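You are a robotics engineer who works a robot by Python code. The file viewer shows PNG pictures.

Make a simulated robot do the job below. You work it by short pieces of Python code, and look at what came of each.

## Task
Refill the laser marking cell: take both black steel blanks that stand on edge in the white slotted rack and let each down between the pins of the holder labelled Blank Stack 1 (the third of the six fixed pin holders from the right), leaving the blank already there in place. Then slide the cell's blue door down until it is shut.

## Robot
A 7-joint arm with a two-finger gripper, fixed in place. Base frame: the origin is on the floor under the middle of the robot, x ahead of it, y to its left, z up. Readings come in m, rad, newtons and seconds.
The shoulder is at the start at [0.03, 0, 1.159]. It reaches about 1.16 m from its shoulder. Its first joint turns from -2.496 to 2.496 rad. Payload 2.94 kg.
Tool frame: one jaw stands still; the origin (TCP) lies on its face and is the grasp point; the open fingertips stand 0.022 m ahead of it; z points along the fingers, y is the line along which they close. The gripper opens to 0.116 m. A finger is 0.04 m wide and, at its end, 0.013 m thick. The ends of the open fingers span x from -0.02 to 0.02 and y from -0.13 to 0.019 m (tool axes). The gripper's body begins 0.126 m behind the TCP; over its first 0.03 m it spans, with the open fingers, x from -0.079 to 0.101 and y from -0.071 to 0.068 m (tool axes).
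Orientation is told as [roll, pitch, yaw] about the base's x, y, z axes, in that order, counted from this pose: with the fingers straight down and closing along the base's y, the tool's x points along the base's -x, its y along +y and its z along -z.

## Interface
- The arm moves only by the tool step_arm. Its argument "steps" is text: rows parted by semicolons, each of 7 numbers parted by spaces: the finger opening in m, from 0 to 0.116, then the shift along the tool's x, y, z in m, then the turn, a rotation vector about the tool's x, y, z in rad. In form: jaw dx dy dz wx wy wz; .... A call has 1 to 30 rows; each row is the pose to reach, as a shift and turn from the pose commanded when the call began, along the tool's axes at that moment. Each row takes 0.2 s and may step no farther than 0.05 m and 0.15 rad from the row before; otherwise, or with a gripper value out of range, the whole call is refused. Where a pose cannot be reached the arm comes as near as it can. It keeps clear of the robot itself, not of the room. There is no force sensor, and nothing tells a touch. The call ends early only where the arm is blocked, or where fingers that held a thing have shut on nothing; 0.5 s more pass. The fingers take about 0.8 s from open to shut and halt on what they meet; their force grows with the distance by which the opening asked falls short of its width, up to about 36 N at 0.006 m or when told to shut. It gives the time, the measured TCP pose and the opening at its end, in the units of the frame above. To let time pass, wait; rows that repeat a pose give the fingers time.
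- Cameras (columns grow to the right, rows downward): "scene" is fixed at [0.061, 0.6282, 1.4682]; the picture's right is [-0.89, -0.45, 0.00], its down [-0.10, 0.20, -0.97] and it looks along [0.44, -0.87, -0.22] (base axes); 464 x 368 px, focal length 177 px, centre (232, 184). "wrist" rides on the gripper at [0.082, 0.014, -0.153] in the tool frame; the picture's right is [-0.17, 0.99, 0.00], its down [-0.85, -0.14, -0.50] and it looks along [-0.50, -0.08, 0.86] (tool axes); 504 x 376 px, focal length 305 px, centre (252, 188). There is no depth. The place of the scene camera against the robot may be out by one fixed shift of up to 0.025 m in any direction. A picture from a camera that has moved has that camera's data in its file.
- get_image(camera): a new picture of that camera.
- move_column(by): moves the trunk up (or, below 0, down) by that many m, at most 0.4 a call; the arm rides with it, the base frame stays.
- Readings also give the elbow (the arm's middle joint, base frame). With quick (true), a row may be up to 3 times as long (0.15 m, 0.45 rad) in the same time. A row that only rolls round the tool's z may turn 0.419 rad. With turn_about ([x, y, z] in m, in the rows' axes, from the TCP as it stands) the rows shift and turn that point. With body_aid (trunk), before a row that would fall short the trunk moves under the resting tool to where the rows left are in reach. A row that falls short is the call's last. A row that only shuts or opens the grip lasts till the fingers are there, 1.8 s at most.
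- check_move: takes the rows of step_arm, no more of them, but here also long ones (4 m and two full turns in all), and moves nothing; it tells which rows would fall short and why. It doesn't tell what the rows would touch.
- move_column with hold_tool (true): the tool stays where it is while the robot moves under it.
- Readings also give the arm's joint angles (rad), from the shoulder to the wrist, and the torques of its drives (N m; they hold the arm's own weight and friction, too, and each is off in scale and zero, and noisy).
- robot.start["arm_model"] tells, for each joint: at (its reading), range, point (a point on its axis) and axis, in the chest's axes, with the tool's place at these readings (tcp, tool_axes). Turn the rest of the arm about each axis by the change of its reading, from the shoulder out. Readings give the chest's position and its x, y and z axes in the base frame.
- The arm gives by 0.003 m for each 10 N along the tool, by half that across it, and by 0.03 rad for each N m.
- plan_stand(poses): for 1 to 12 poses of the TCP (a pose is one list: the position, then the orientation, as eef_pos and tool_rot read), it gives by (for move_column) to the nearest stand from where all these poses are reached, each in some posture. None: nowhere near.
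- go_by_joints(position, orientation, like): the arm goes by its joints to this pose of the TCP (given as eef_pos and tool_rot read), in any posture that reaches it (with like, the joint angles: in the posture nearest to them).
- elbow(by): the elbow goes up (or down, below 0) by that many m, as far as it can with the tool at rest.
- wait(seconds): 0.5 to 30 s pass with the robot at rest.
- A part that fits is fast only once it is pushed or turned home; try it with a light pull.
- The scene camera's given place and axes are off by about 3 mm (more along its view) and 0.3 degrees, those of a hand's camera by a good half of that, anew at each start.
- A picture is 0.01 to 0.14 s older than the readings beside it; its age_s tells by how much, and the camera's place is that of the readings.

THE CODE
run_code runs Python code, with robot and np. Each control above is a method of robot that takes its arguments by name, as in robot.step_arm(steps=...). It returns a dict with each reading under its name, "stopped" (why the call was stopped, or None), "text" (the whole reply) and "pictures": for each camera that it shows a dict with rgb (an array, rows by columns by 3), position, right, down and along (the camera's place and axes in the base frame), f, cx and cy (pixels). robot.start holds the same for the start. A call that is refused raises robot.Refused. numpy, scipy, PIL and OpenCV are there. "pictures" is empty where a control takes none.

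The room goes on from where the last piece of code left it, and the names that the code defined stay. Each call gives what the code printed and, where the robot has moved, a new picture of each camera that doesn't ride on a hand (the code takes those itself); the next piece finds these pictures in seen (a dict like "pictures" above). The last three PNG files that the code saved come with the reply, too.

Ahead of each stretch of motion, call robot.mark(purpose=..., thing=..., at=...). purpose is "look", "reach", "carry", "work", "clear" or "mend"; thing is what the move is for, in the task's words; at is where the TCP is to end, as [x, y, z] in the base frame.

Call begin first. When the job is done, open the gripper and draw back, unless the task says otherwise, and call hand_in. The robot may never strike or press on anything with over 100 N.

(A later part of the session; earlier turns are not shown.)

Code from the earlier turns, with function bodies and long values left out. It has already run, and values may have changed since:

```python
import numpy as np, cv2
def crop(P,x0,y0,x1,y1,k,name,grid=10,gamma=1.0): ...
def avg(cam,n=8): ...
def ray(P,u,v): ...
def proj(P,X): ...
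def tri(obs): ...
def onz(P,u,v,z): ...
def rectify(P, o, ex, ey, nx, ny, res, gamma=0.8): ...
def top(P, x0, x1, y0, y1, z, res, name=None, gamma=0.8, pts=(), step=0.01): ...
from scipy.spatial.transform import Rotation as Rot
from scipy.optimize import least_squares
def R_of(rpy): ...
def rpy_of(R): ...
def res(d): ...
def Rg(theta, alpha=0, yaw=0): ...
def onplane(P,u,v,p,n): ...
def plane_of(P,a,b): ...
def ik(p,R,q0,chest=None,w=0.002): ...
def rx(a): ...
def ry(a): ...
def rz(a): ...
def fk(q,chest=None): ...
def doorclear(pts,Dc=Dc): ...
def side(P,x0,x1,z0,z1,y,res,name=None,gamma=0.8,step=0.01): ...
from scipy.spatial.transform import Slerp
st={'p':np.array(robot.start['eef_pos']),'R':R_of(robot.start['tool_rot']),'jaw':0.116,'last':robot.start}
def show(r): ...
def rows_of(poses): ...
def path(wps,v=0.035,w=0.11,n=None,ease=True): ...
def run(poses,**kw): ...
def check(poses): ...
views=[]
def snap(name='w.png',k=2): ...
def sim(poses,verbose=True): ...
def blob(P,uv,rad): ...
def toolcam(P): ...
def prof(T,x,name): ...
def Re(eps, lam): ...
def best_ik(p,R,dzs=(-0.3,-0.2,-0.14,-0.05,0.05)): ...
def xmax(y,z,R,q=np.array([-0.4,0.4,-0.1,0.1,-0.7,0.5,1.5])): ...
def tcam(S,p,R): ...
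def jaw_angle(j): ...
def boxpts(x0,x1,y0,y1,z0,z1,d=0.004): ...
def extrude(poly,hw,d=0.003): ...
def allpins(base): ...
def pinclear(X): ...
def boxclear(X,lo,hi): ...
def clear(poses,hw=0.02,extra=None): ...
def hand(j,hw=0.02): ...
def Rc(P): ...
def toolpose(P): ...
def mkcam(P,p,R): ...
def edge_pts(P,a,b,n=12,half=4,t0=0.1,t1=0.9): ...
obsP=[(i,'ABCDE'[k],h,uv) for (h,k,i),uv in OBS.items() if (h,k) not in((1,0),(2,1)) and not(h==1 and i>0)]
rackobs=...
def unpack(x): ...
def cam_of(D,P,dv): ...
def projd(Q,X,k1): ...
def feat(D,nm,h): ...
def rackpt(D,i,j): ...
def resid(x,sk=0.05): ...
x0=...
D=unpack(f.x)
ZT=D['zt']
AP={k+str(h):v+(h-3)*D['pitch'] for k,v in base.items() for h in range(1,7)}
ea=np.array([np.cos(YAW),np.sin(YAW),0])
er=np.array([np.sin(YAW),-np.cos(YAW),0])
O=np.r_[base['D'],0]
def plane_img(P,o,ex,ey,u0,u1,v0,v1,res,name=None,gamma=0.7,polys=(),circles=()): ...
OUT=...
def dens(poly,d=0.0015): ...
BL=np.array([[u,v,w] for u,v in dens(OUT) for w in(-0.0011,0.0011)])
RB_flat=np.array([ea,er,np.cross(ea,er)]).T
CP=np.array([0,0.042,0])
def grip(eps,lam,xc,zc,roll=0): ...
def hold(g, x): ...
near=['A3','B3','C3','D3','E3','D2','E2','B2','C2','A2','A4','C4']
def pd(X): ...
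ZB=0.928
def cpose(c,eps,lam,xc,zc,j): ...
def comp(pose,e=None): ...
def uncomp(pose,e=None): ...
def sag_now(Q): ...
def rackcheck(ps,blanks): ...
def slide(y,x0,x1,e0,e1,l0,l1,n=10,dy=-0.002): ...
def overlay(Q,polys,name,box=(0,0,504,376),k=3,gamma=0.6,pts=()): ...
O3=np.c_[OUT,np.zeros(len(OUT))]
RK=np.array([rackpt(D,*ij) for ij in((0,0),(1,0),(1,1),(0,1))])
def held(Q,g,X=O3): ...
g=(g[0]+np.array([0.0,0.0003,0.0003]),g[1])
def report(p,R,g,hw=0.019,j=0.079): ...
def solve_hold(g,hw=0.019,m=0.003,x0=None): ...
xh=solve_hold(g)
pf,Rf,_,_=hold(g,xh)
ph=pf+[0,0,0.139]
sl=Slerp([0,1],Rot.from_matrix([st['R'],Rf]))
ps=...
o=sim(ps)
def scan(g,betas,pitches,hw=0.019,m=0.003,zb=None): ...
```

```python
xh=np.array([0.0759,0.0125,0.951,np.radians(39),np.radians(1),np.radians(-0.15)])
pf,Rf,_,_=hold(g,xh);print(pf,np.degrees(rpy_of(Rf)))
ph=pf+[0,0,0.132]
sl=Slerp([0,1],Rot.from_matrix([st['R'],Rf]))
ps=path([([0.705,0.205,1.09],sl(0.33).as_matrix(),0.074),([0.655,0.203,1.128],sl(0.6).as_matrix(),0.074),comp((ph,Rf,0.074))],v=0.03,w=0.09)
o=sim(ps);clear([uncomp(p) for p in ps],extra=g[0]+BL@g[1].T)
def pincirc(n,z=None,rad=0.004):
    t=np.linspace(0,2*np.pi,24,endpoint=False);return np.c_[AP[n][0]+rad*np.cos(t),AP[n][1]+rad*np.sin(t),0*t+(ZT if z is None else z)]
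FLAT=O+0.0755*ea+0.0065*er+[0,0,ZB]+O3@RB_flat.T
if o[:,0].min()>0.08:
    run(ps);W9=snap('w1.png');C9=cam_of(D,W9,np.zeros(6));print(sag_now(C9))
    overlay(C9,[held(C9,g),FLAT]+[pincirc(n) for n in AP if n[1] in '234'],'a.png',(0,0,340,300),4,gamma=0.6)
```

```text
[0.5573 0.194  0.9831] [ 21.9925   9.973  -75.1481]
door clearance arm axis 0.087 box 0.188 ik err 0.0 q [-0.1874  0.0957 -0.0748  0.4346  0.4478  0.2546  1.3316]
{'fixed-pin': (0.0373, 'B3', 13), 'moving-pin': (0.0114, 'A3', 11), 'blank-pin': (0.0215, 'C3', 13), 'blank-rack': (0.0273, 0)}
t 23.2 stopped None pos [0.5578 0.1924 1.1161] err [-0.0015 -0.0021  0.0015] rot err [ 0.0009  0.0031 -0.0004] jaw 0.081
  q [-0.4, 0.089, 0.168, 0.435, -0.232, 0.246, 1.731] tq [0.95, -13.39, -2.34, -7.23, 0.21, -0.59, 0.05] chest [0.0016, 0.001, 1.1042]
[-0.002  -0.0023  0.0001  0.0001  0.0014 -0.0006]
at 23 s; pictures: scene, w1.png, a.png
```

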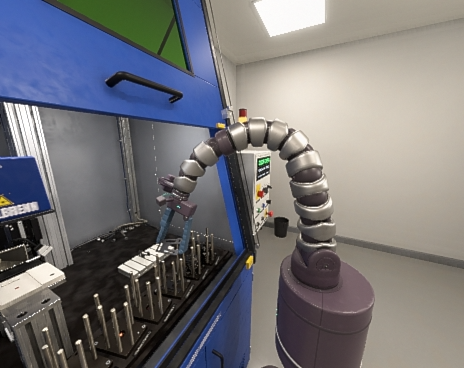

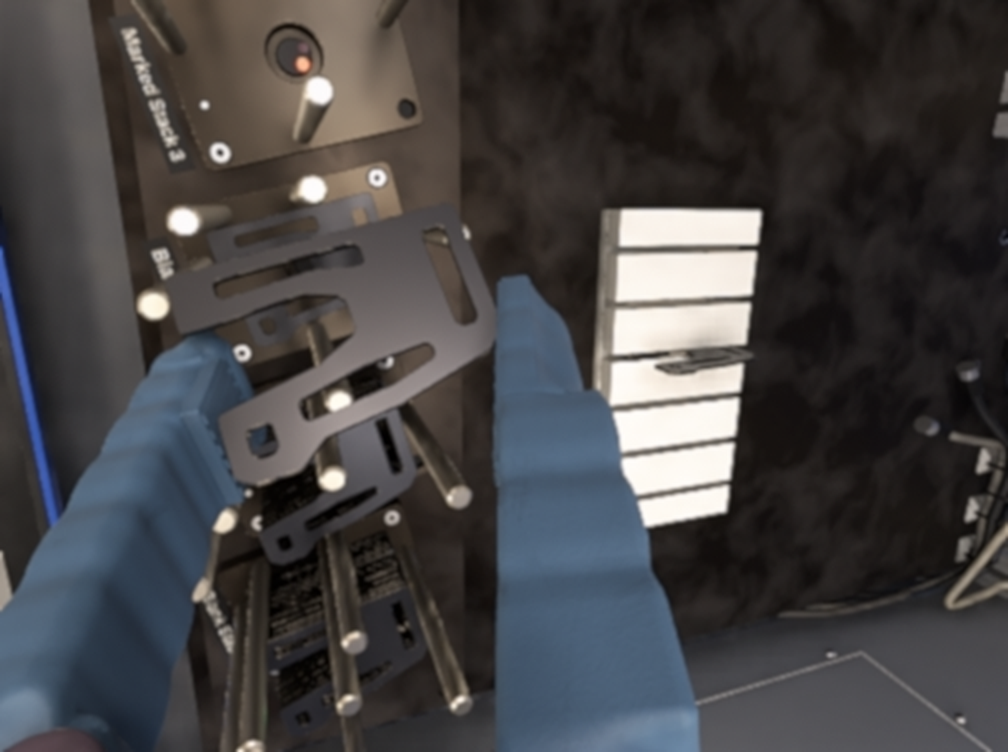

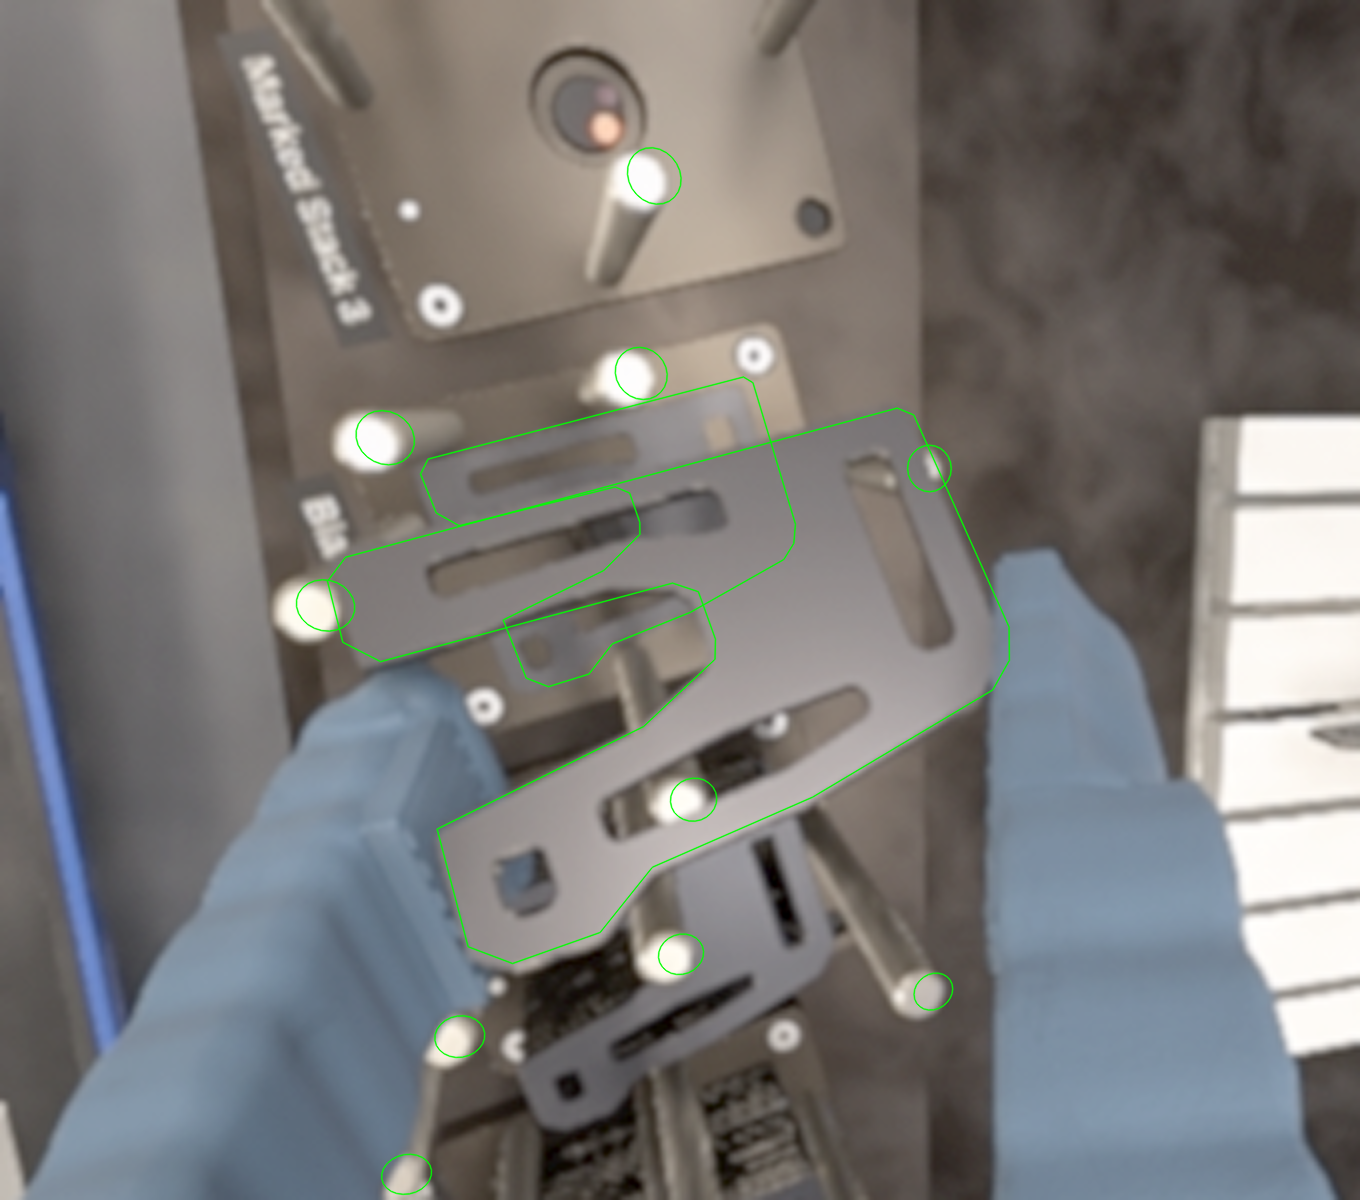

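```python
def blob2(P,uv,rad,lo=170):
    g_=P['rgb'].astype(float).mean(2);u,v=uv
    for it in range(5):
        x0,x1,y0,y1_=int(u-rad),int(u+rad+2),int(v-rad),int(v+rad+2)
        s=g_[y0:y1_,x0:x1];J,I=np.mgrid[y0:y1_,x0:x1]
        m=np.clip((s-lo)/30,0,1)*((I-u)**2+(J-v)**2<=rad**2);u,v=(m*I).sum()/m.sum(),(m*J).sum()/m.sum()
    return np.array([u,v])
i9=len(views)-1
man={('A',4):(638,181),('E',3):(623,377),('D',3):(366,442),('C',3):(306,609),('A',3):(677,801),('E',2):(665,958),('B',2):(917,994),('s1',4):(440,305),('s2',3):(754,355),('s1',3):(485,706),('s2',1):(784,1036)}
o9=[]
for (nm,h),uv in man.items():
    uv=(np.array(uv)+0.5)/4-0.5;b=blob2(W9,uv,10 if nm[0]!='s' else 6,170 if nm[0]!='s' and nm!='B' else 140);print(nm,h,uv,b);o9.append((i9,nm,h,0.5*(uv+b)))
obsP+=o9
def corners(P,Q):
    uv=proj(Q,RK);L=[]
    for a,b in zip(uv,np.roll(uv,-1,0)): L.append(edge_pts(P,a,b))
    return L
rackobs+=[(5,0,1,(47.6,154)),(5,1,1,(241,99.6)),(5,0,0,(158,312.6)),(6,0,1,(158.8,118.6)),(6,1,1,(344.8,68.3)),(6,0,0,(192.8,229.2)),(i9,0,1,(309,104.3)),(i9,1,1,(381,104.7)),(i9,1,0,(364.2,256.7))]
xx=np.r_[x0[:38],np.zeros(6*len(views))]
fb=least_squares(resid,xx,loss='soft_l1',x_scale=0.001,kwargs={'sk':1e-4});D=unpack(fb.x)
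sd=unpack(np.sqrt(np.diag(np.linalg.inv(fb.jac.T@fb.jac))))
for k in D: print(k,D[k],'+-',sd[k] if k not in('v','xy') else '')
print(np.sqrt((fb.fun**2).mean()))
C=[cam_of(D,P,D['v'][i]) for i,P in enumerate(views)]
for i,nm,h,uv in o9: print(nm,h,(proj(C[i],feat(D,nm,h))-uv).round(2))
ZR=D['rack'][2];ZT=D['zt'];base={k:D['xy'][i] for i,k in enumerate('ABCDE')}
AP={k+str(h):v+(h-3)*D['pitch'] for k,v in base.items() for h in range(1,7)};NC=np.array([AP[n] for n in near]);O=np.r_[base['D'],0]
for k in('A3','B3','C3','D3','E3','D2','E2'): d=np.r_[AP[k],0]-O;print(k,round(d@ea,4),round(d@er,4))
RK=np.array([rackpt(D,*ij) for ij in((0,0),(1,0),(1,1),(0,1))])
Q=C[-1];plane_img(Q,Q['tcp']+Q['R']@(g[0]+g[1]@np.array([0,0,-0.001])),Q['R']@g[1][:,0],Q['R']@g[1][:,1],-0.1,0.02,-0.01,0.075,0.0001,'a.png',polys=[OUT])
S9=avg('scene');crop(S9,140,150,230,300,8,'b.png',gamma=0.7)
```

```text
A 4 [159.125  44.875] [158.7574  44.8721]
E 3 [155.375  93.875] [155.79    94.1645]
D 3 [ 91.125 110.125] [ 91.4073 110.3136]
C 3 [ 76.125 151.875] [ 76.4356 152.4638]
A 3 [168.875 199.875] [168.9414 200.2484]
E 2 [165.875 239.125] [165.9617 239.4811]
B 2 [228.875 248.125] [227.6372 247.9544]
s1 4 [109.625  75.875] [109.5804  75.8724]
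s2 3 [188.125  88.375] [188.1982  88.4066]
s1 3 [120.875 176.125] [120.8453 175.8917]
s2 1 [195.625 258.625] [195.8261 258.0528]
mount [ 0.0013  0.0001 -0.0013 -0.      0.0001  0.0044] +- [0.0012 0.001  0.0015 0.0012 0.0014 0.0027]
scene [-0.0134 -0.0073 -0.0037 -0.002   0.0004 -0.0008] +- [0.0045 0.0034 0.0044 0.004  0.0047 0.004 ]
pitch [0.0001 0.1012] +- [0.0003 0.0004]
zt 1.0613742346358557 +- 0.001711315356713051
zs 0.9275222568774104 +- 0.001918444155647674
rack [ 0.704   0.0024  0.9248  0.1103  0.2309 -0.0004] +- [0.0009 0.0012 0.0013 0.0007 0.0012 0.0031]
k1 -4.411665961627415e-06 +- 0.00010008025809257096
f 0.004004124747989131 +- 0.0034868830146668863
xy [[0.516  0.1679]
 [0.5596 0.2247]
 [0.4626 0.2046]
 [0.4739 0.2298]
 [0.5121 0.2398]
 [0.4766 0.1576]
 [0.5528 0.2488]] +- 
v [[-0.0003 -0.     -0.0004 -0.0006  0.0001  0.0004]
 [-0.0001 -0.0001  0.0004  0.0006 -0.0001 -0.0002]
 [-0.0003  0.0003  0.0002  0.0009 -0.0003 -0.0003]
 [ 0.0004 -0.0008 -0.0007 -0.0003 -0.0003  0.0001]
 [-0.0002  0.0001  0.0001  0.0003  0.0001 -0.0001]
 [ 0.      0.0001  0.     -0.      0.0001  0.    ]
 [-0.0003  0.0004  0.0002  0.0002  0.      0.0003]
 [ 0.     -0.     -0.      0.      0.      0.    ]
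 [-0.      0.     -0.     -0.     -0.      0.    ]
 [ 0.0016 -0.0001  0.0001  0.0002  0.0007 -0.0005]] +- 
0.5052272741393377
A 4 [-0.2  -0.04]
E 3 [-0.04  0.08]
D 3 [ 0.07 -0.03]
C 3 [ 0.11 -0.12]
A 3 [0.06 0.23]
E 2 [-0.06 -0.34]
B 2 [0.69 0.18]
s1 4 [0.05 0.03]
s2 3 [0.06 0.01]
s1 3 [-0.37  0.04]
s2 1 [-0.12 -0.02]
A3 0.0246 0.0707
B3 0.0815 0.0271
C3 -0.0174 0.0214
D3 0.0 0.0
E3 0.0395 0.0002
D2 -0.0263 0.0977
E2 0.0132 0.0979
at 23 s; pictures: a.png, b.png
```

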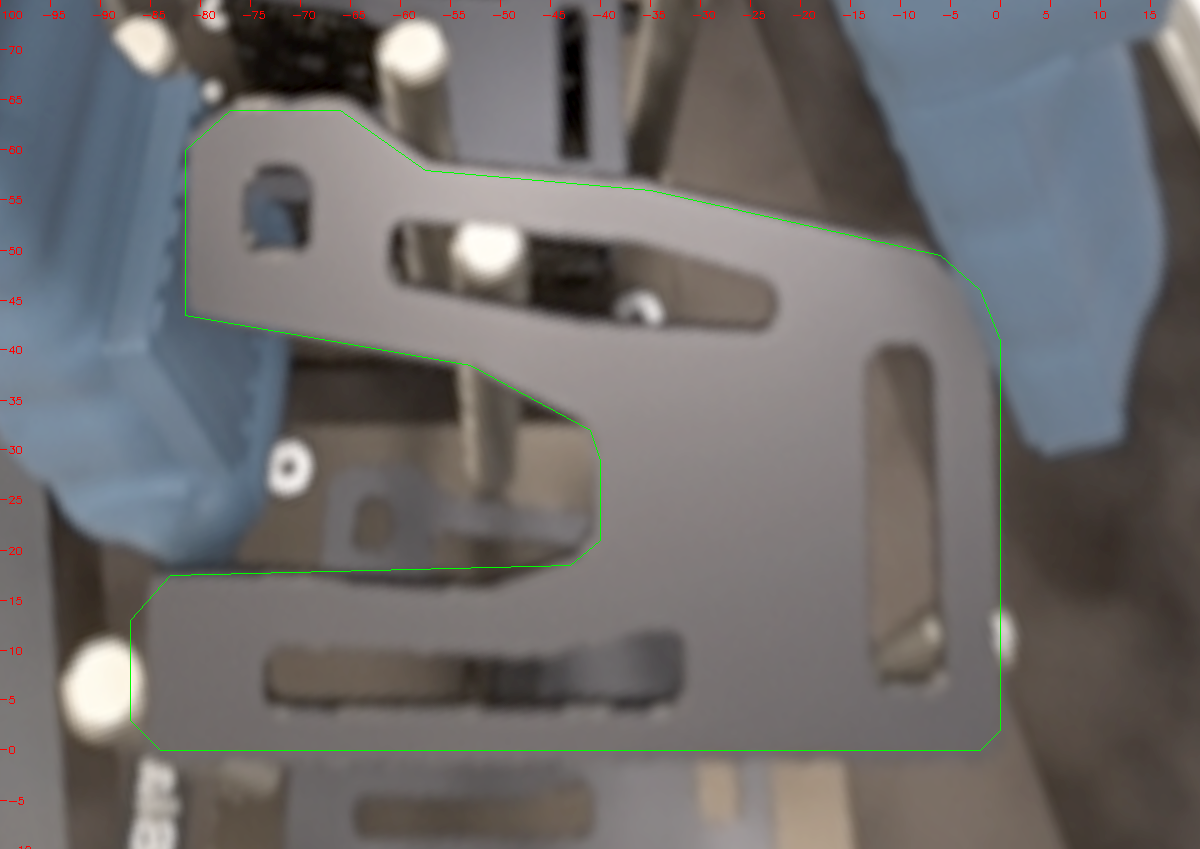

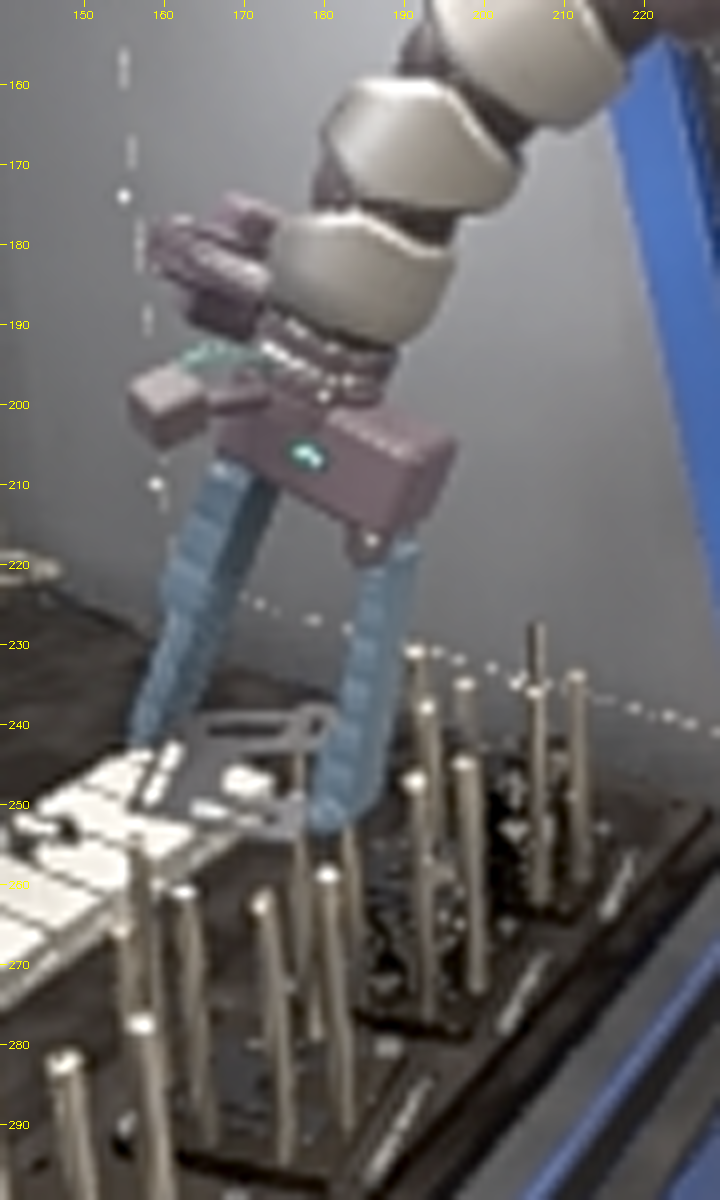

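```python
OUT=np.array([(0,2),(0,41),(-2,46),(-6,49.5),(-35,56),(-57.5,58),(-66,64.5),(-77,64.5),(-81.5,60),(-81.5,43.5),(-53,38.5),(-41,32),(-40,29),(-40,21),(-43,19),(-52,16.5),(-84,17.5),(-85.7,16),(-85.7,1.5),(-84,0),(-2,0)])/1000
O3=np.c_[OUT,np.zeros(len(OUT))];BL=np.array([[u,v,w] for u,v in dens(OUT) for w in(-0.0011,0.0011)])
FLAT=O+0.075*ea+0.0065*er+[0,0,ZB]+O3@RB_flat.T
def where(Q,g):
    B=held(Q,g,np.array([[0,0,0],[-0.0857,0,0],[0,0.042,0]]))-O
    print('blank corners a,r,z',np.c_[B@ea,B@er,B[:,2]].round(4).tolist())
def pnp(P,feats,lo=170):
    Q0=cam_of(D,P,np.zeros(6));ob=[]
    for nm,h in feats:
        X=feat(D,nm,h);uv=proj(Q0,X);d=(X-Q0['position'])@Q0['along'];rad=0.0045*305/d+2.5
        if min(uv)<rad+4 or uv[0]>500-rad or uv[1]>372-rad: continue
        b=blob2(P,uv,rad+3,lo if nm[0]!='s' else 150);b=blob2(P,b,rad,lo if nm[0]!='s' else 150) if np.isfinite(b).all() else b
        if np.isfinite(b).all(): ob.append((nm,h,X,b))
    def r(dv):
        Q=cam_of(D,P,dv);return np.r_[np.concatenate([(proj(Q,X)-b)/0.5 for _,_,X,b in ob]),dv/np.repeat([0.0015,0.002],3)]
    f=least_squares(r,np.zeros(6),x_scale=0.001,loss='soft_l1');Q=cam_of(D,P,f.x)
    print('pnp',f.x,{nm+str(h):(proj(Q,X)-b).round(1).tolist() for nm,h,X,b in ob});return Q
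Q=C[-1];where(Q,g);SAG=sag_now(Q);print(SAG)
xh=np.array([0.0752,0.0125,0.951,np.radians(39),np.radians(1),np.radians(-0.15)])
pf,Rf,_,_=hold(g,xh);report(pf,Rf,g)
a=comp((pf+[0,0,0.128],Rf,0.074));b=comp((pf+[0,0,0.107],Rf,0.074));print(a[0]-st['p'])
run([a,comp((pf+[0,0,0.117],Rf,0.074)),b]);W10=snap('w1.png')
Q=pnp(W10,[('A',4),('E',3),('D',3),('C',3),('s1',4),('s2',3)]);where(Q,g);print(sag_now(Q));report(Q['tcp']-[0,0,0.05],Q['R'],g)
overlay(Q,[held(Q,g)]+[pincirc(n) for n in AP if n[1] in '234'],'a.png',(0,0,340,300),4,gamma=0.6)
```

```text
blank corners a,r,z [[0.0775, 0.0152, 1.0827], [-0.0082, 0.0149, 1.0811], [0.0768, 0.0479, 1.1091]]
[-0.0004 -0.0024  0.0002  0.0003  0.0021 -0.0012]
   fixed low z 0.9598 {'A3': 8.8, 'B3': 2.5}
   moving low z 0.9305 {'C3': 3.8, 'D2': 10.1}
   body low z 1.0660 {'D2': 10.2, 'C2': 10.7}
   cam low z 1.1165 {}
   box low z 1.1085 {}
   blank low z 0.9487 {'A3': 9.1, 'B3': 2.5, 'C3': 2.8, 'D3': 7.6, 'E3': 7.5}
[-0.0028  0.0021 -0.0037]
t 24.2 stopped None pos [0.5552 0.1954 1.0897] err [-0.0013 -0.0012 -0.0003] rot err [ 0.0013  0.0022 -0.0016] jaw 0.081
  q [-0.387, 0.096, 0.162, 0.452, -0.232, 0.216, 1.735] tq [0.76, -15.4, -1.91, -7.52, 0.14, -0.86, -0.04] chest [0.0017, 0.001, 1.1042]
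pnp [ 0.0013 -0.0003 -0.0004 -0.0006 -0.0013 -0.0008] {'A4': [0.1, 0.1], 'E3': [-0.0, 0.1], 'D3': [-0.1, -0.1], 'C3': [-0.1, -0.3], 's14': [0.2, 0.1], 's23': [0.3, 0.1]}
blank corners a,r,z [[0.0754, 0.0122, 1.0574], [-0.0103, 0.0118, 1.0557], [0.0747, 0.0448, 1.0838]]
[-0.0004 -0.002  -0.0004  0.0005 -0.0004 -0.0022]
   fixed low z 1.0162 {'B3': 2.2}
   moving low z 0.9867 {'C3': 3.4}
   body low z 1.1221 {}
   cam low z 1.1728 {}
   box low z 1.1648 {}
   blank low z 1.0048 {'A3': 9.5, 'B3': 2.4, 'C3': 2.9, 'D3': 7.2, 'E3': 7.1}
at 24 s; pictures: scene, w1.png, a.png
```

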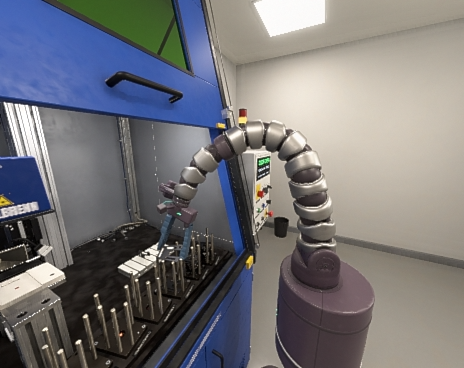

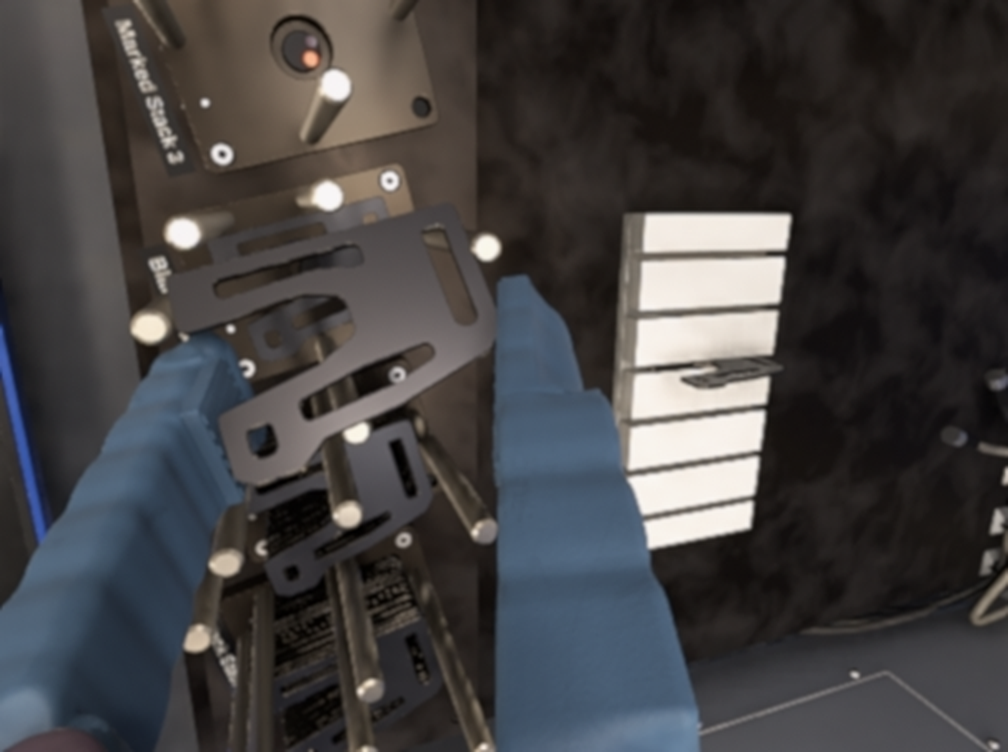

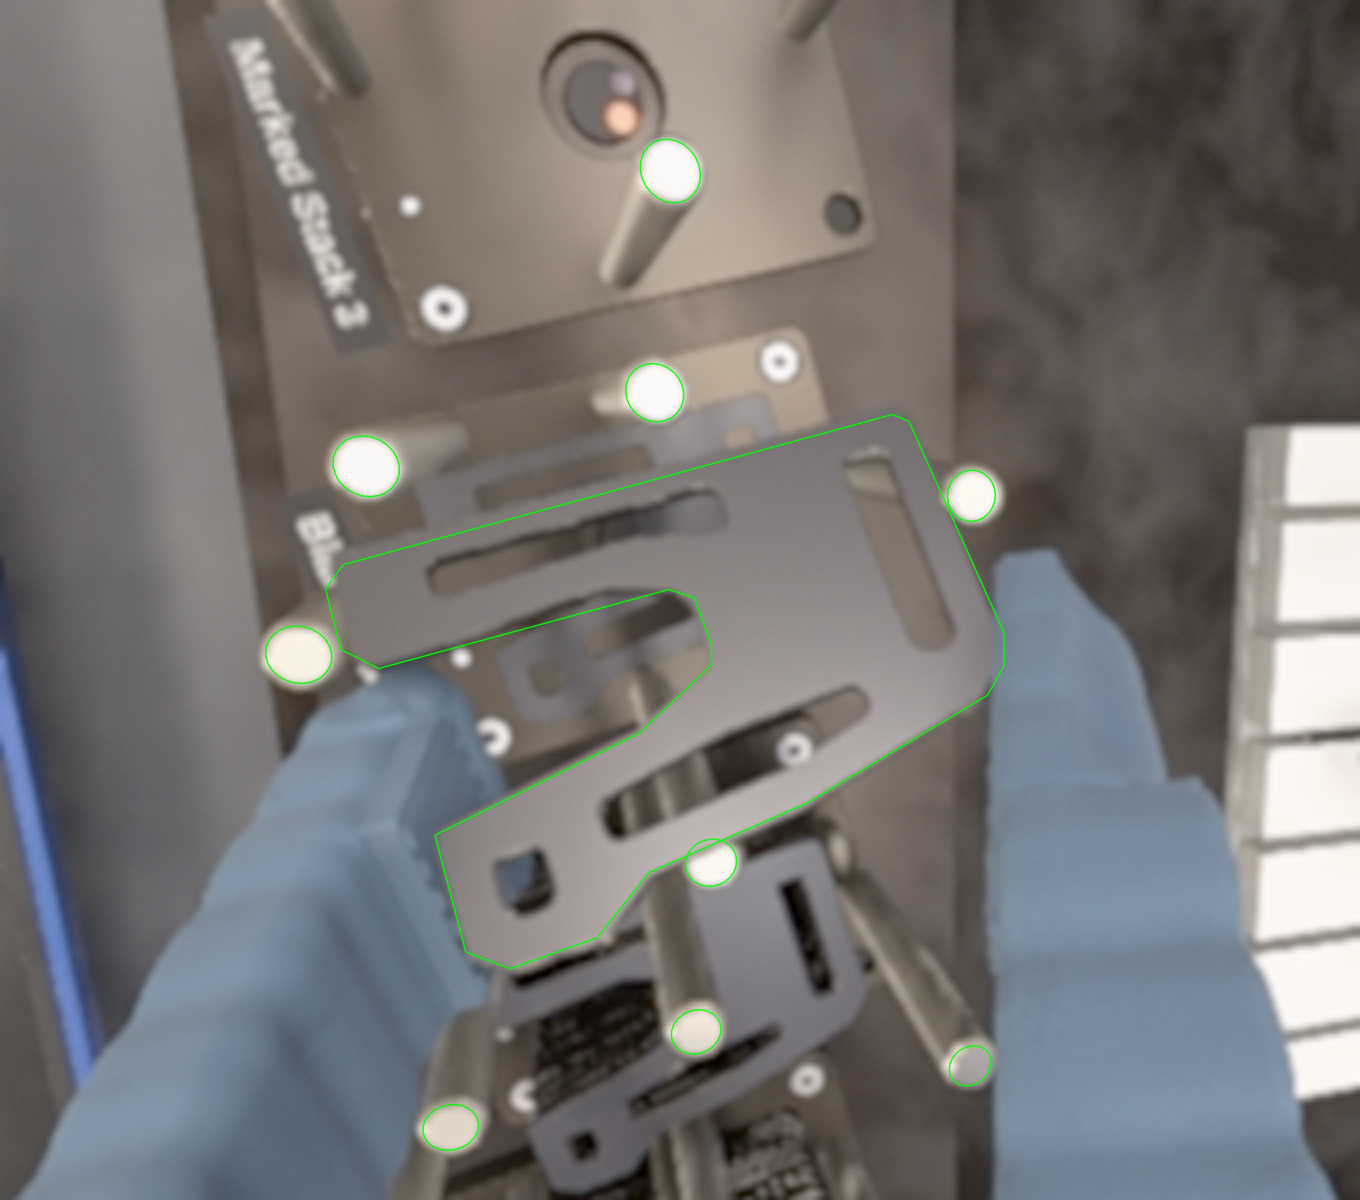

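```python
g=(g[0]+np.array([0.0008,0.0003,-0.0006]),g[1])
SAG=np.array([-0.0002,-0.002,-0.0003,0.0003,0.0021,-0.0012])
run(path([comp((pf+[0,0,0.035],Rf,0.074))],v=0.014));W11=snap('w1.png')
Q=pnp(W11,[('A',4),('E',3),('D',3),('C',3),('B',3),('s1',4),('s2',3)]);where(Q,g);print(sag_now(Q));report(Q['tcp']-[0,0,0.035],Q['R'],g)
overlay(Q,[held(Q,g)]+[pincirc(n) for n in AP if n[1] in '234'],'a.png',(0,0,504,376),3,gamma=0.6)
S9=avg('scene');crop(S9,140,200,220,310,10,'b.png',gamma=0.7)
```

```text
t 26.7 stopped None pos [0.555  0.1955 1.0199] err [-0.0013 -0.0007  0.0015] rot err [ 0.0007  0.0041 -0.0023] jaw 0.081
  q [-0.358, 0.127, 0.155, 0.487, -0.239, 0.14, 1.73] tq [0.54, -14.7, -1.62, -6.42, 0.21, -0.48, 0.04] chest [0.0017, 0.001, 1.1042]
pnp [ 0.0008 -0.0005 -0.0011 -0.0007 -0.0009  0.0001] {'E3': [-0.3, 0.0], 'D3': [-0.7, -0.2], 'C3': [8.8, -0.1], 'B3': [0.1, 0.1], 's14': [-0.1, 0.1], 's23': [0.3, 0.2]}
blank corners a,r,z [[0.075, 0.0106, 0.9866], [-0.0107, 0.0103, 0.985], [0.0744, 0.0432, 1.013]]
[-0.0009 -0.0009 -0.0005  0.0005  0.0011 -0.0018]
   fixed low z 0.9596 {'A3': 8.1, 'B3': 1.3}
   moving low z 0.9302 {'C3': 2.5, 'D2': 11.2}
   body low z 1.0657 {'D2': 9.9, 'C2': 11.7}
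   cam low z 1.1163 {}
   box low z 1.1082 {}
   blank low z 0.9492 {'A3': 11.0, 'B3': 2.8, 'C3': 2.5, 'D3': 5.7, 'E3': 5.6}
at 27 s; pictures: scene, w1.png, a.png, b.png
```

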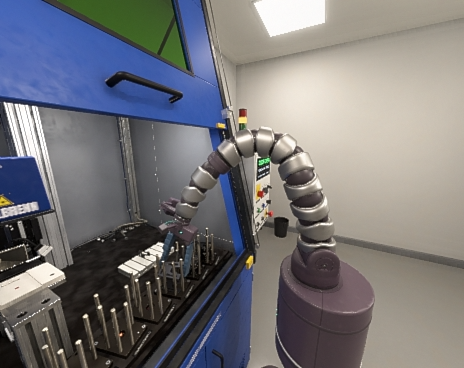

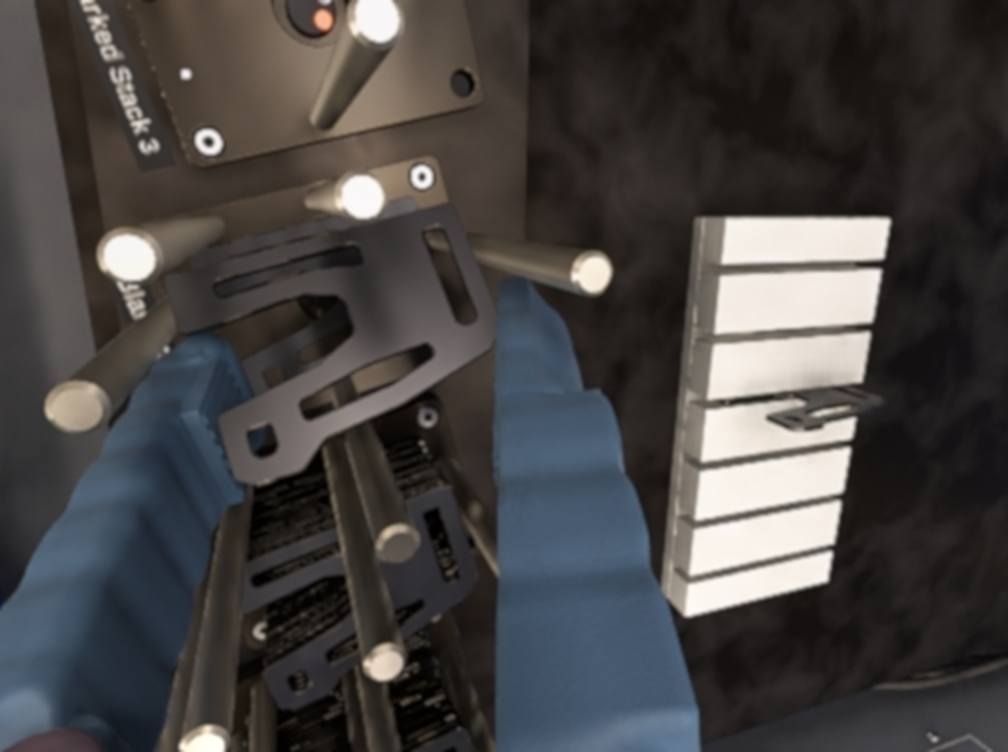

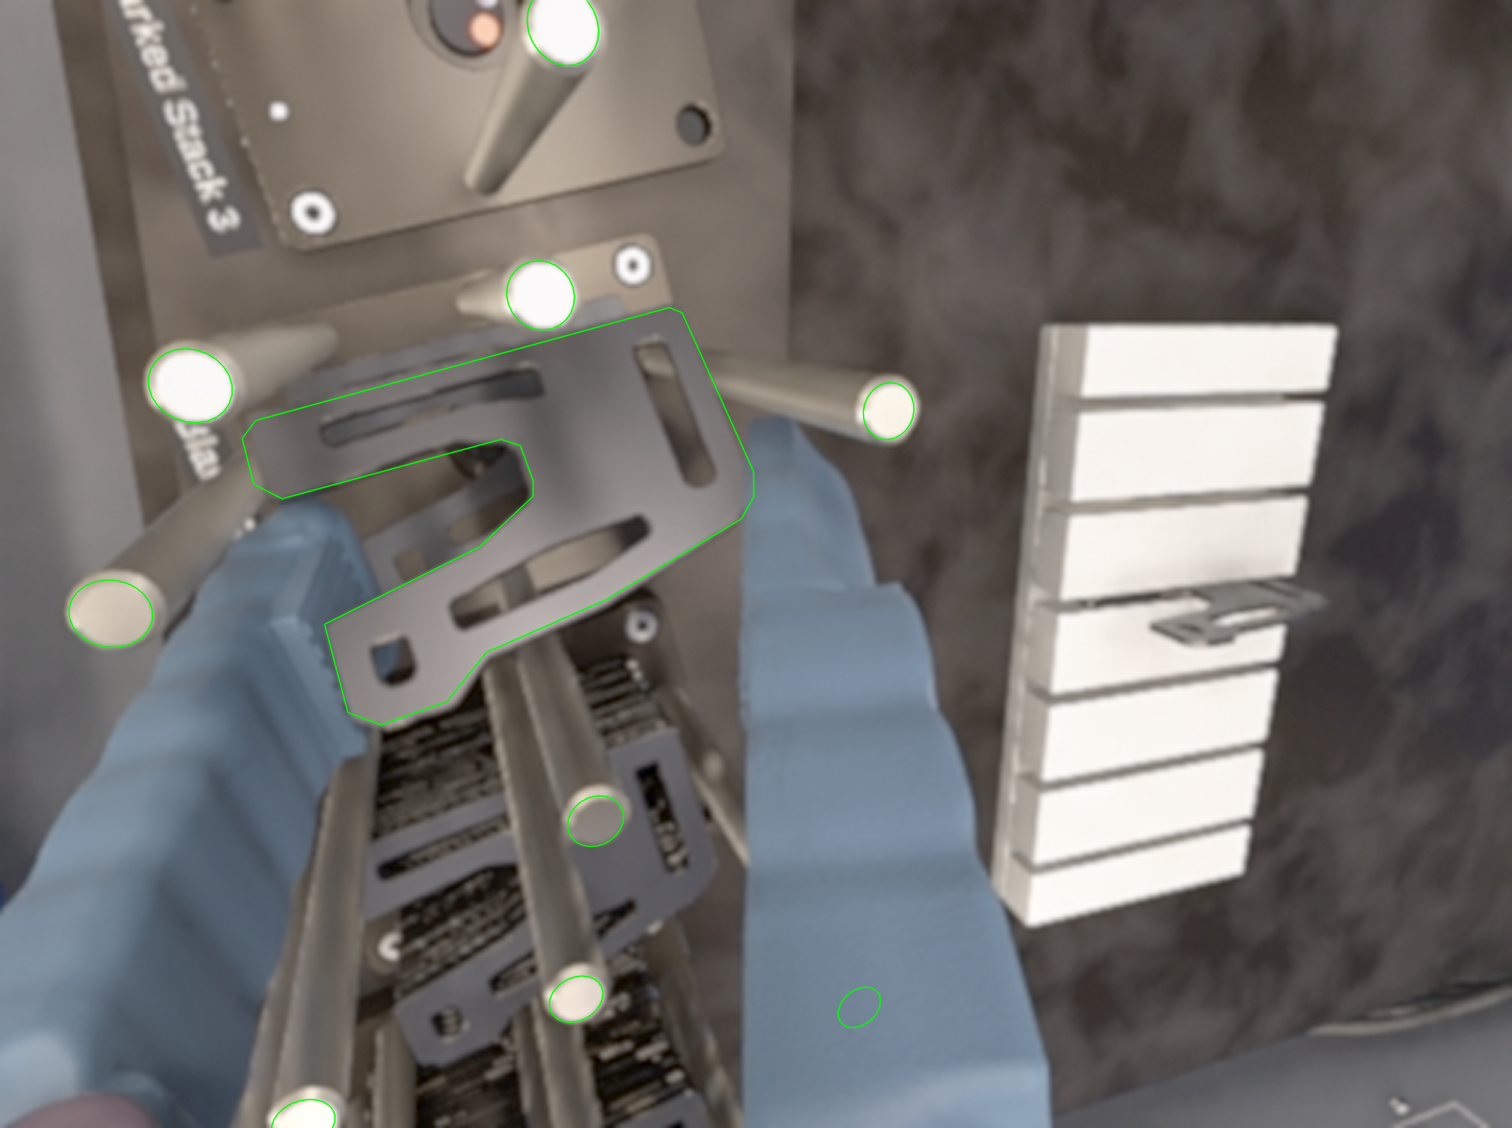

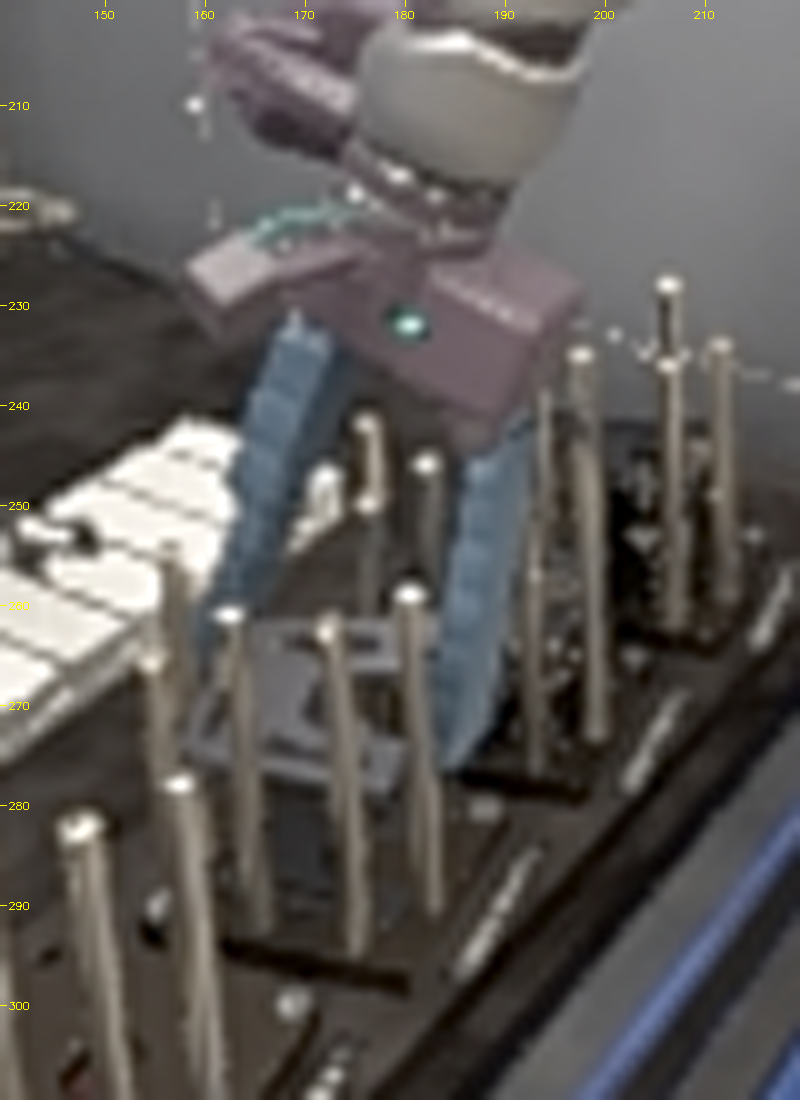

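```python
report(pf,Rf,None,j=0.093)
run(path([(st['p']+[0.0003,-0.0003,-0.035],st['R'],0.074)],v=0.014));W12=snap('w1.png')
Q=pnp(W12,[('E',3),('D',3),('B',3),('s1',4),('s2',3)]);where(Q,g);print(sag_now(Q));report(Q['tcp'],Q['R'],g)
overlay(Q,[held(Q,g)]+[pincirc(n) for n in AP if n[1] in '3'],'a.png',(0,0,504,376),3,gamma=0.6)
```

```text
fixed low z 0.9598 {'A3': 8.8, 'B3': 2.5}
   moving low z 0.9300 {'C3': 3.7, 'D2': 10.7}
   body low z 1.0660 {'D2': 10.2, 'C2': 10.7}
   cam low z 1.1165 {}
   box low z 1.1085 {}
t 28.0 stopped None pos [0.5561 0.1961 0.985 ] err [-0.0005  0.0002  0.0016] rot err [ 0.0005  0.001  -0.0018] jaw 0.081
  q [-0.344, 0.148, 0.15, 0.501, -0.243, 0.103, 1.723] tq [0.44, -15.16, -1.58, -5.38, 0.07, -0.71, 0.02] chest [0.0017, 0.001, 1.1042]
pnp [ 0.0012 -0.0016 -0.0006 -0.0012 -0.0009 -0.0006] {'E3': [-0.3, 0.1], 'D3': [0.1, -0.2], 'B3': [0.1, 0.1], 's14': [-0.1, 0.2], 's23': [0.3, 0.2]}
blank corners a,r,z [[0.0754, 0.0111, 0.9518], [-0.0103, 0.0108, 0.9501], [0.0747, 0.0437, 0.9782]]
[-0.0007 -0.001  -0.0003  0.0002 -0.0004 -0.0027]
   fixed low z 0.9598 {'A3': 8.4, 'B3': 1.8}
   moving low z 0.9303 {'C3': 3.0, 'D2': 10.9}
   body low z 1.0657 {'D2': 10.0, 'C2': 11.5}
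   cam low z 1.1164 {}
   box low z 1.1085 {}
   blank low z 0.9493 {'A3': 10.6, 'B3': 2.4, 'C3': 2.9, 'D3': 6.1, 'E3': 6.1}
at 28 s; pictures: scene, w1.png, a.png
```

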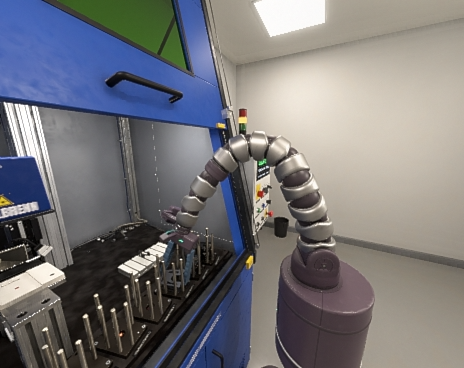

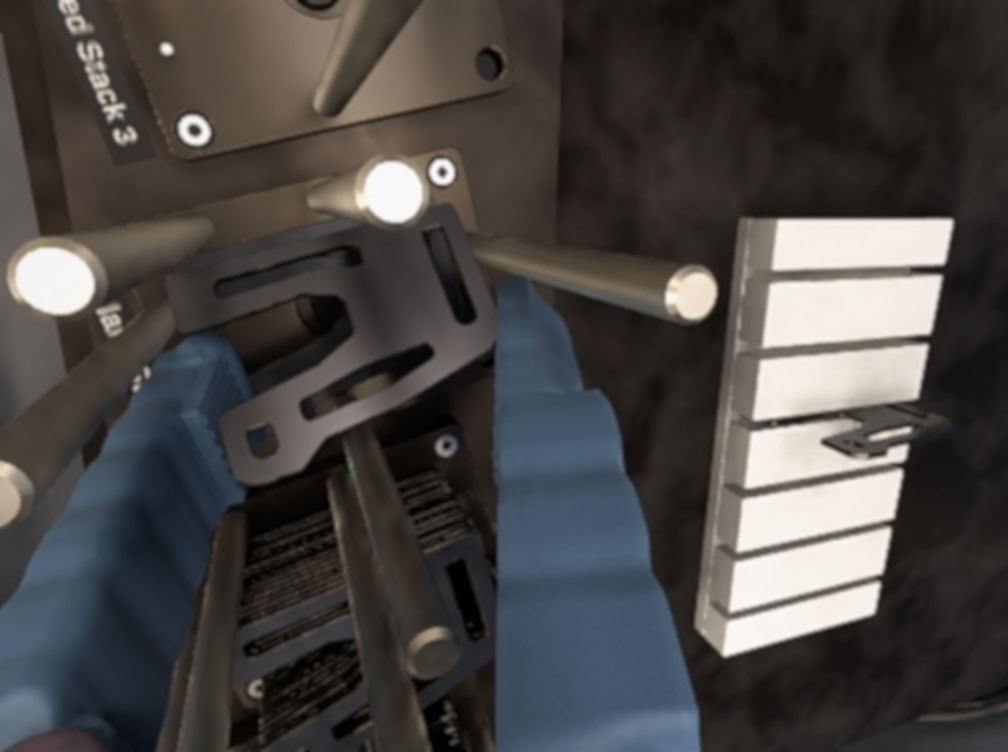

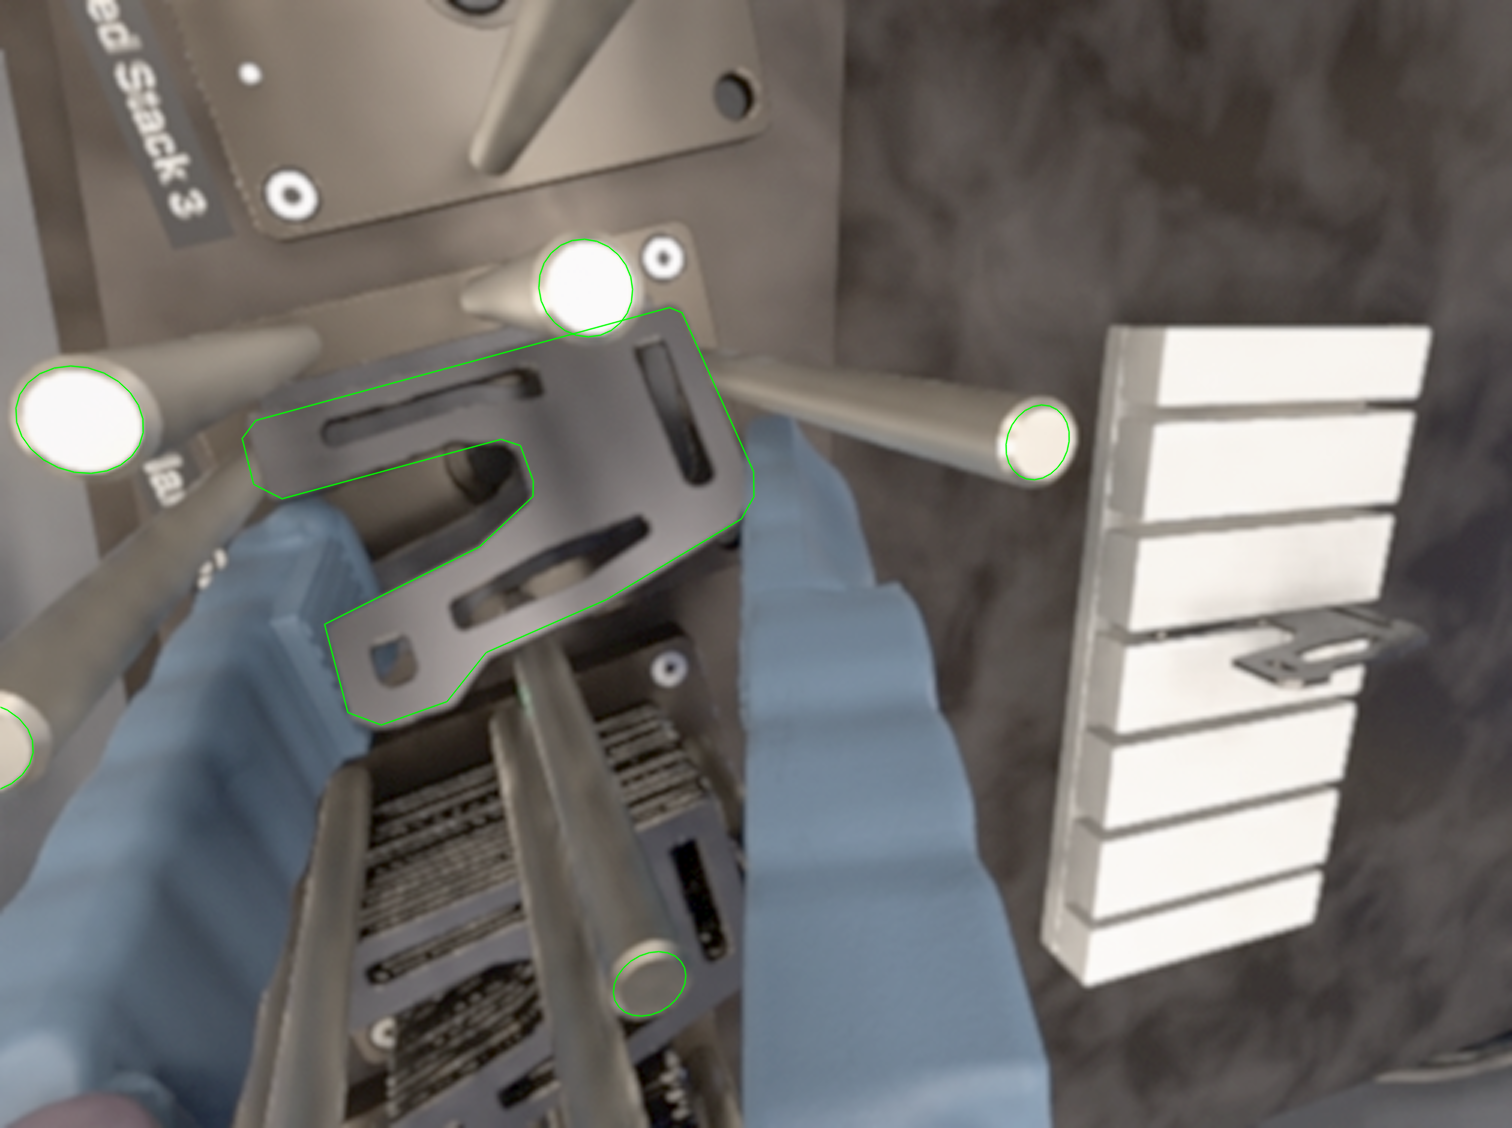

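```python
robot.mark(purpose='clear',thing='first steel blank in Blank Stack 1',at=[0.556,0.196,1.125])
run([(st['p'],st['R'],0.096)]);W13=snap('w1.png')
Q=pnp(W13,[('E',3),('D',3),('B',3),('s1',4),('s2',3)]);Q13=Q
overlay(Q,[FLAT+[0,0,0.0025]],'a.png',(40,60,300,260),5,gamma=0.55)
S9=avg('scene');crop(S9,140,230,220,310,12,'b.png',gamma=0.7)
```

```text
t 28.6 stopped None pos [0.5543 0.1951 0.9845] err [-0.0023 -0.0008  0.0011] rot err [ 0.0012  0.0022 -0.0016] jaw 0.0964
  q [-0.347, 0.148, 0.15, 0.499, -0.241, 0.103, 1.724] tq [0.46, -14.14, -1.34, -4.54, -0.03, -0.3, -0.04] chest [0.0017, 0.001, 1.1042]
pnp [ 0.0019 -0.0006 -0.001  -0.002  -0.0007 -0.0005] {'E3': [-0.2, 0.2], 'D3': [0.0, -0.2], 'B3': [0.1, -0.1], 's14': [-0.0, 0.1], 's23': [0.2, 0.3]}
at 29 s; pictures: scene, w1.png, a.png, b.png
```

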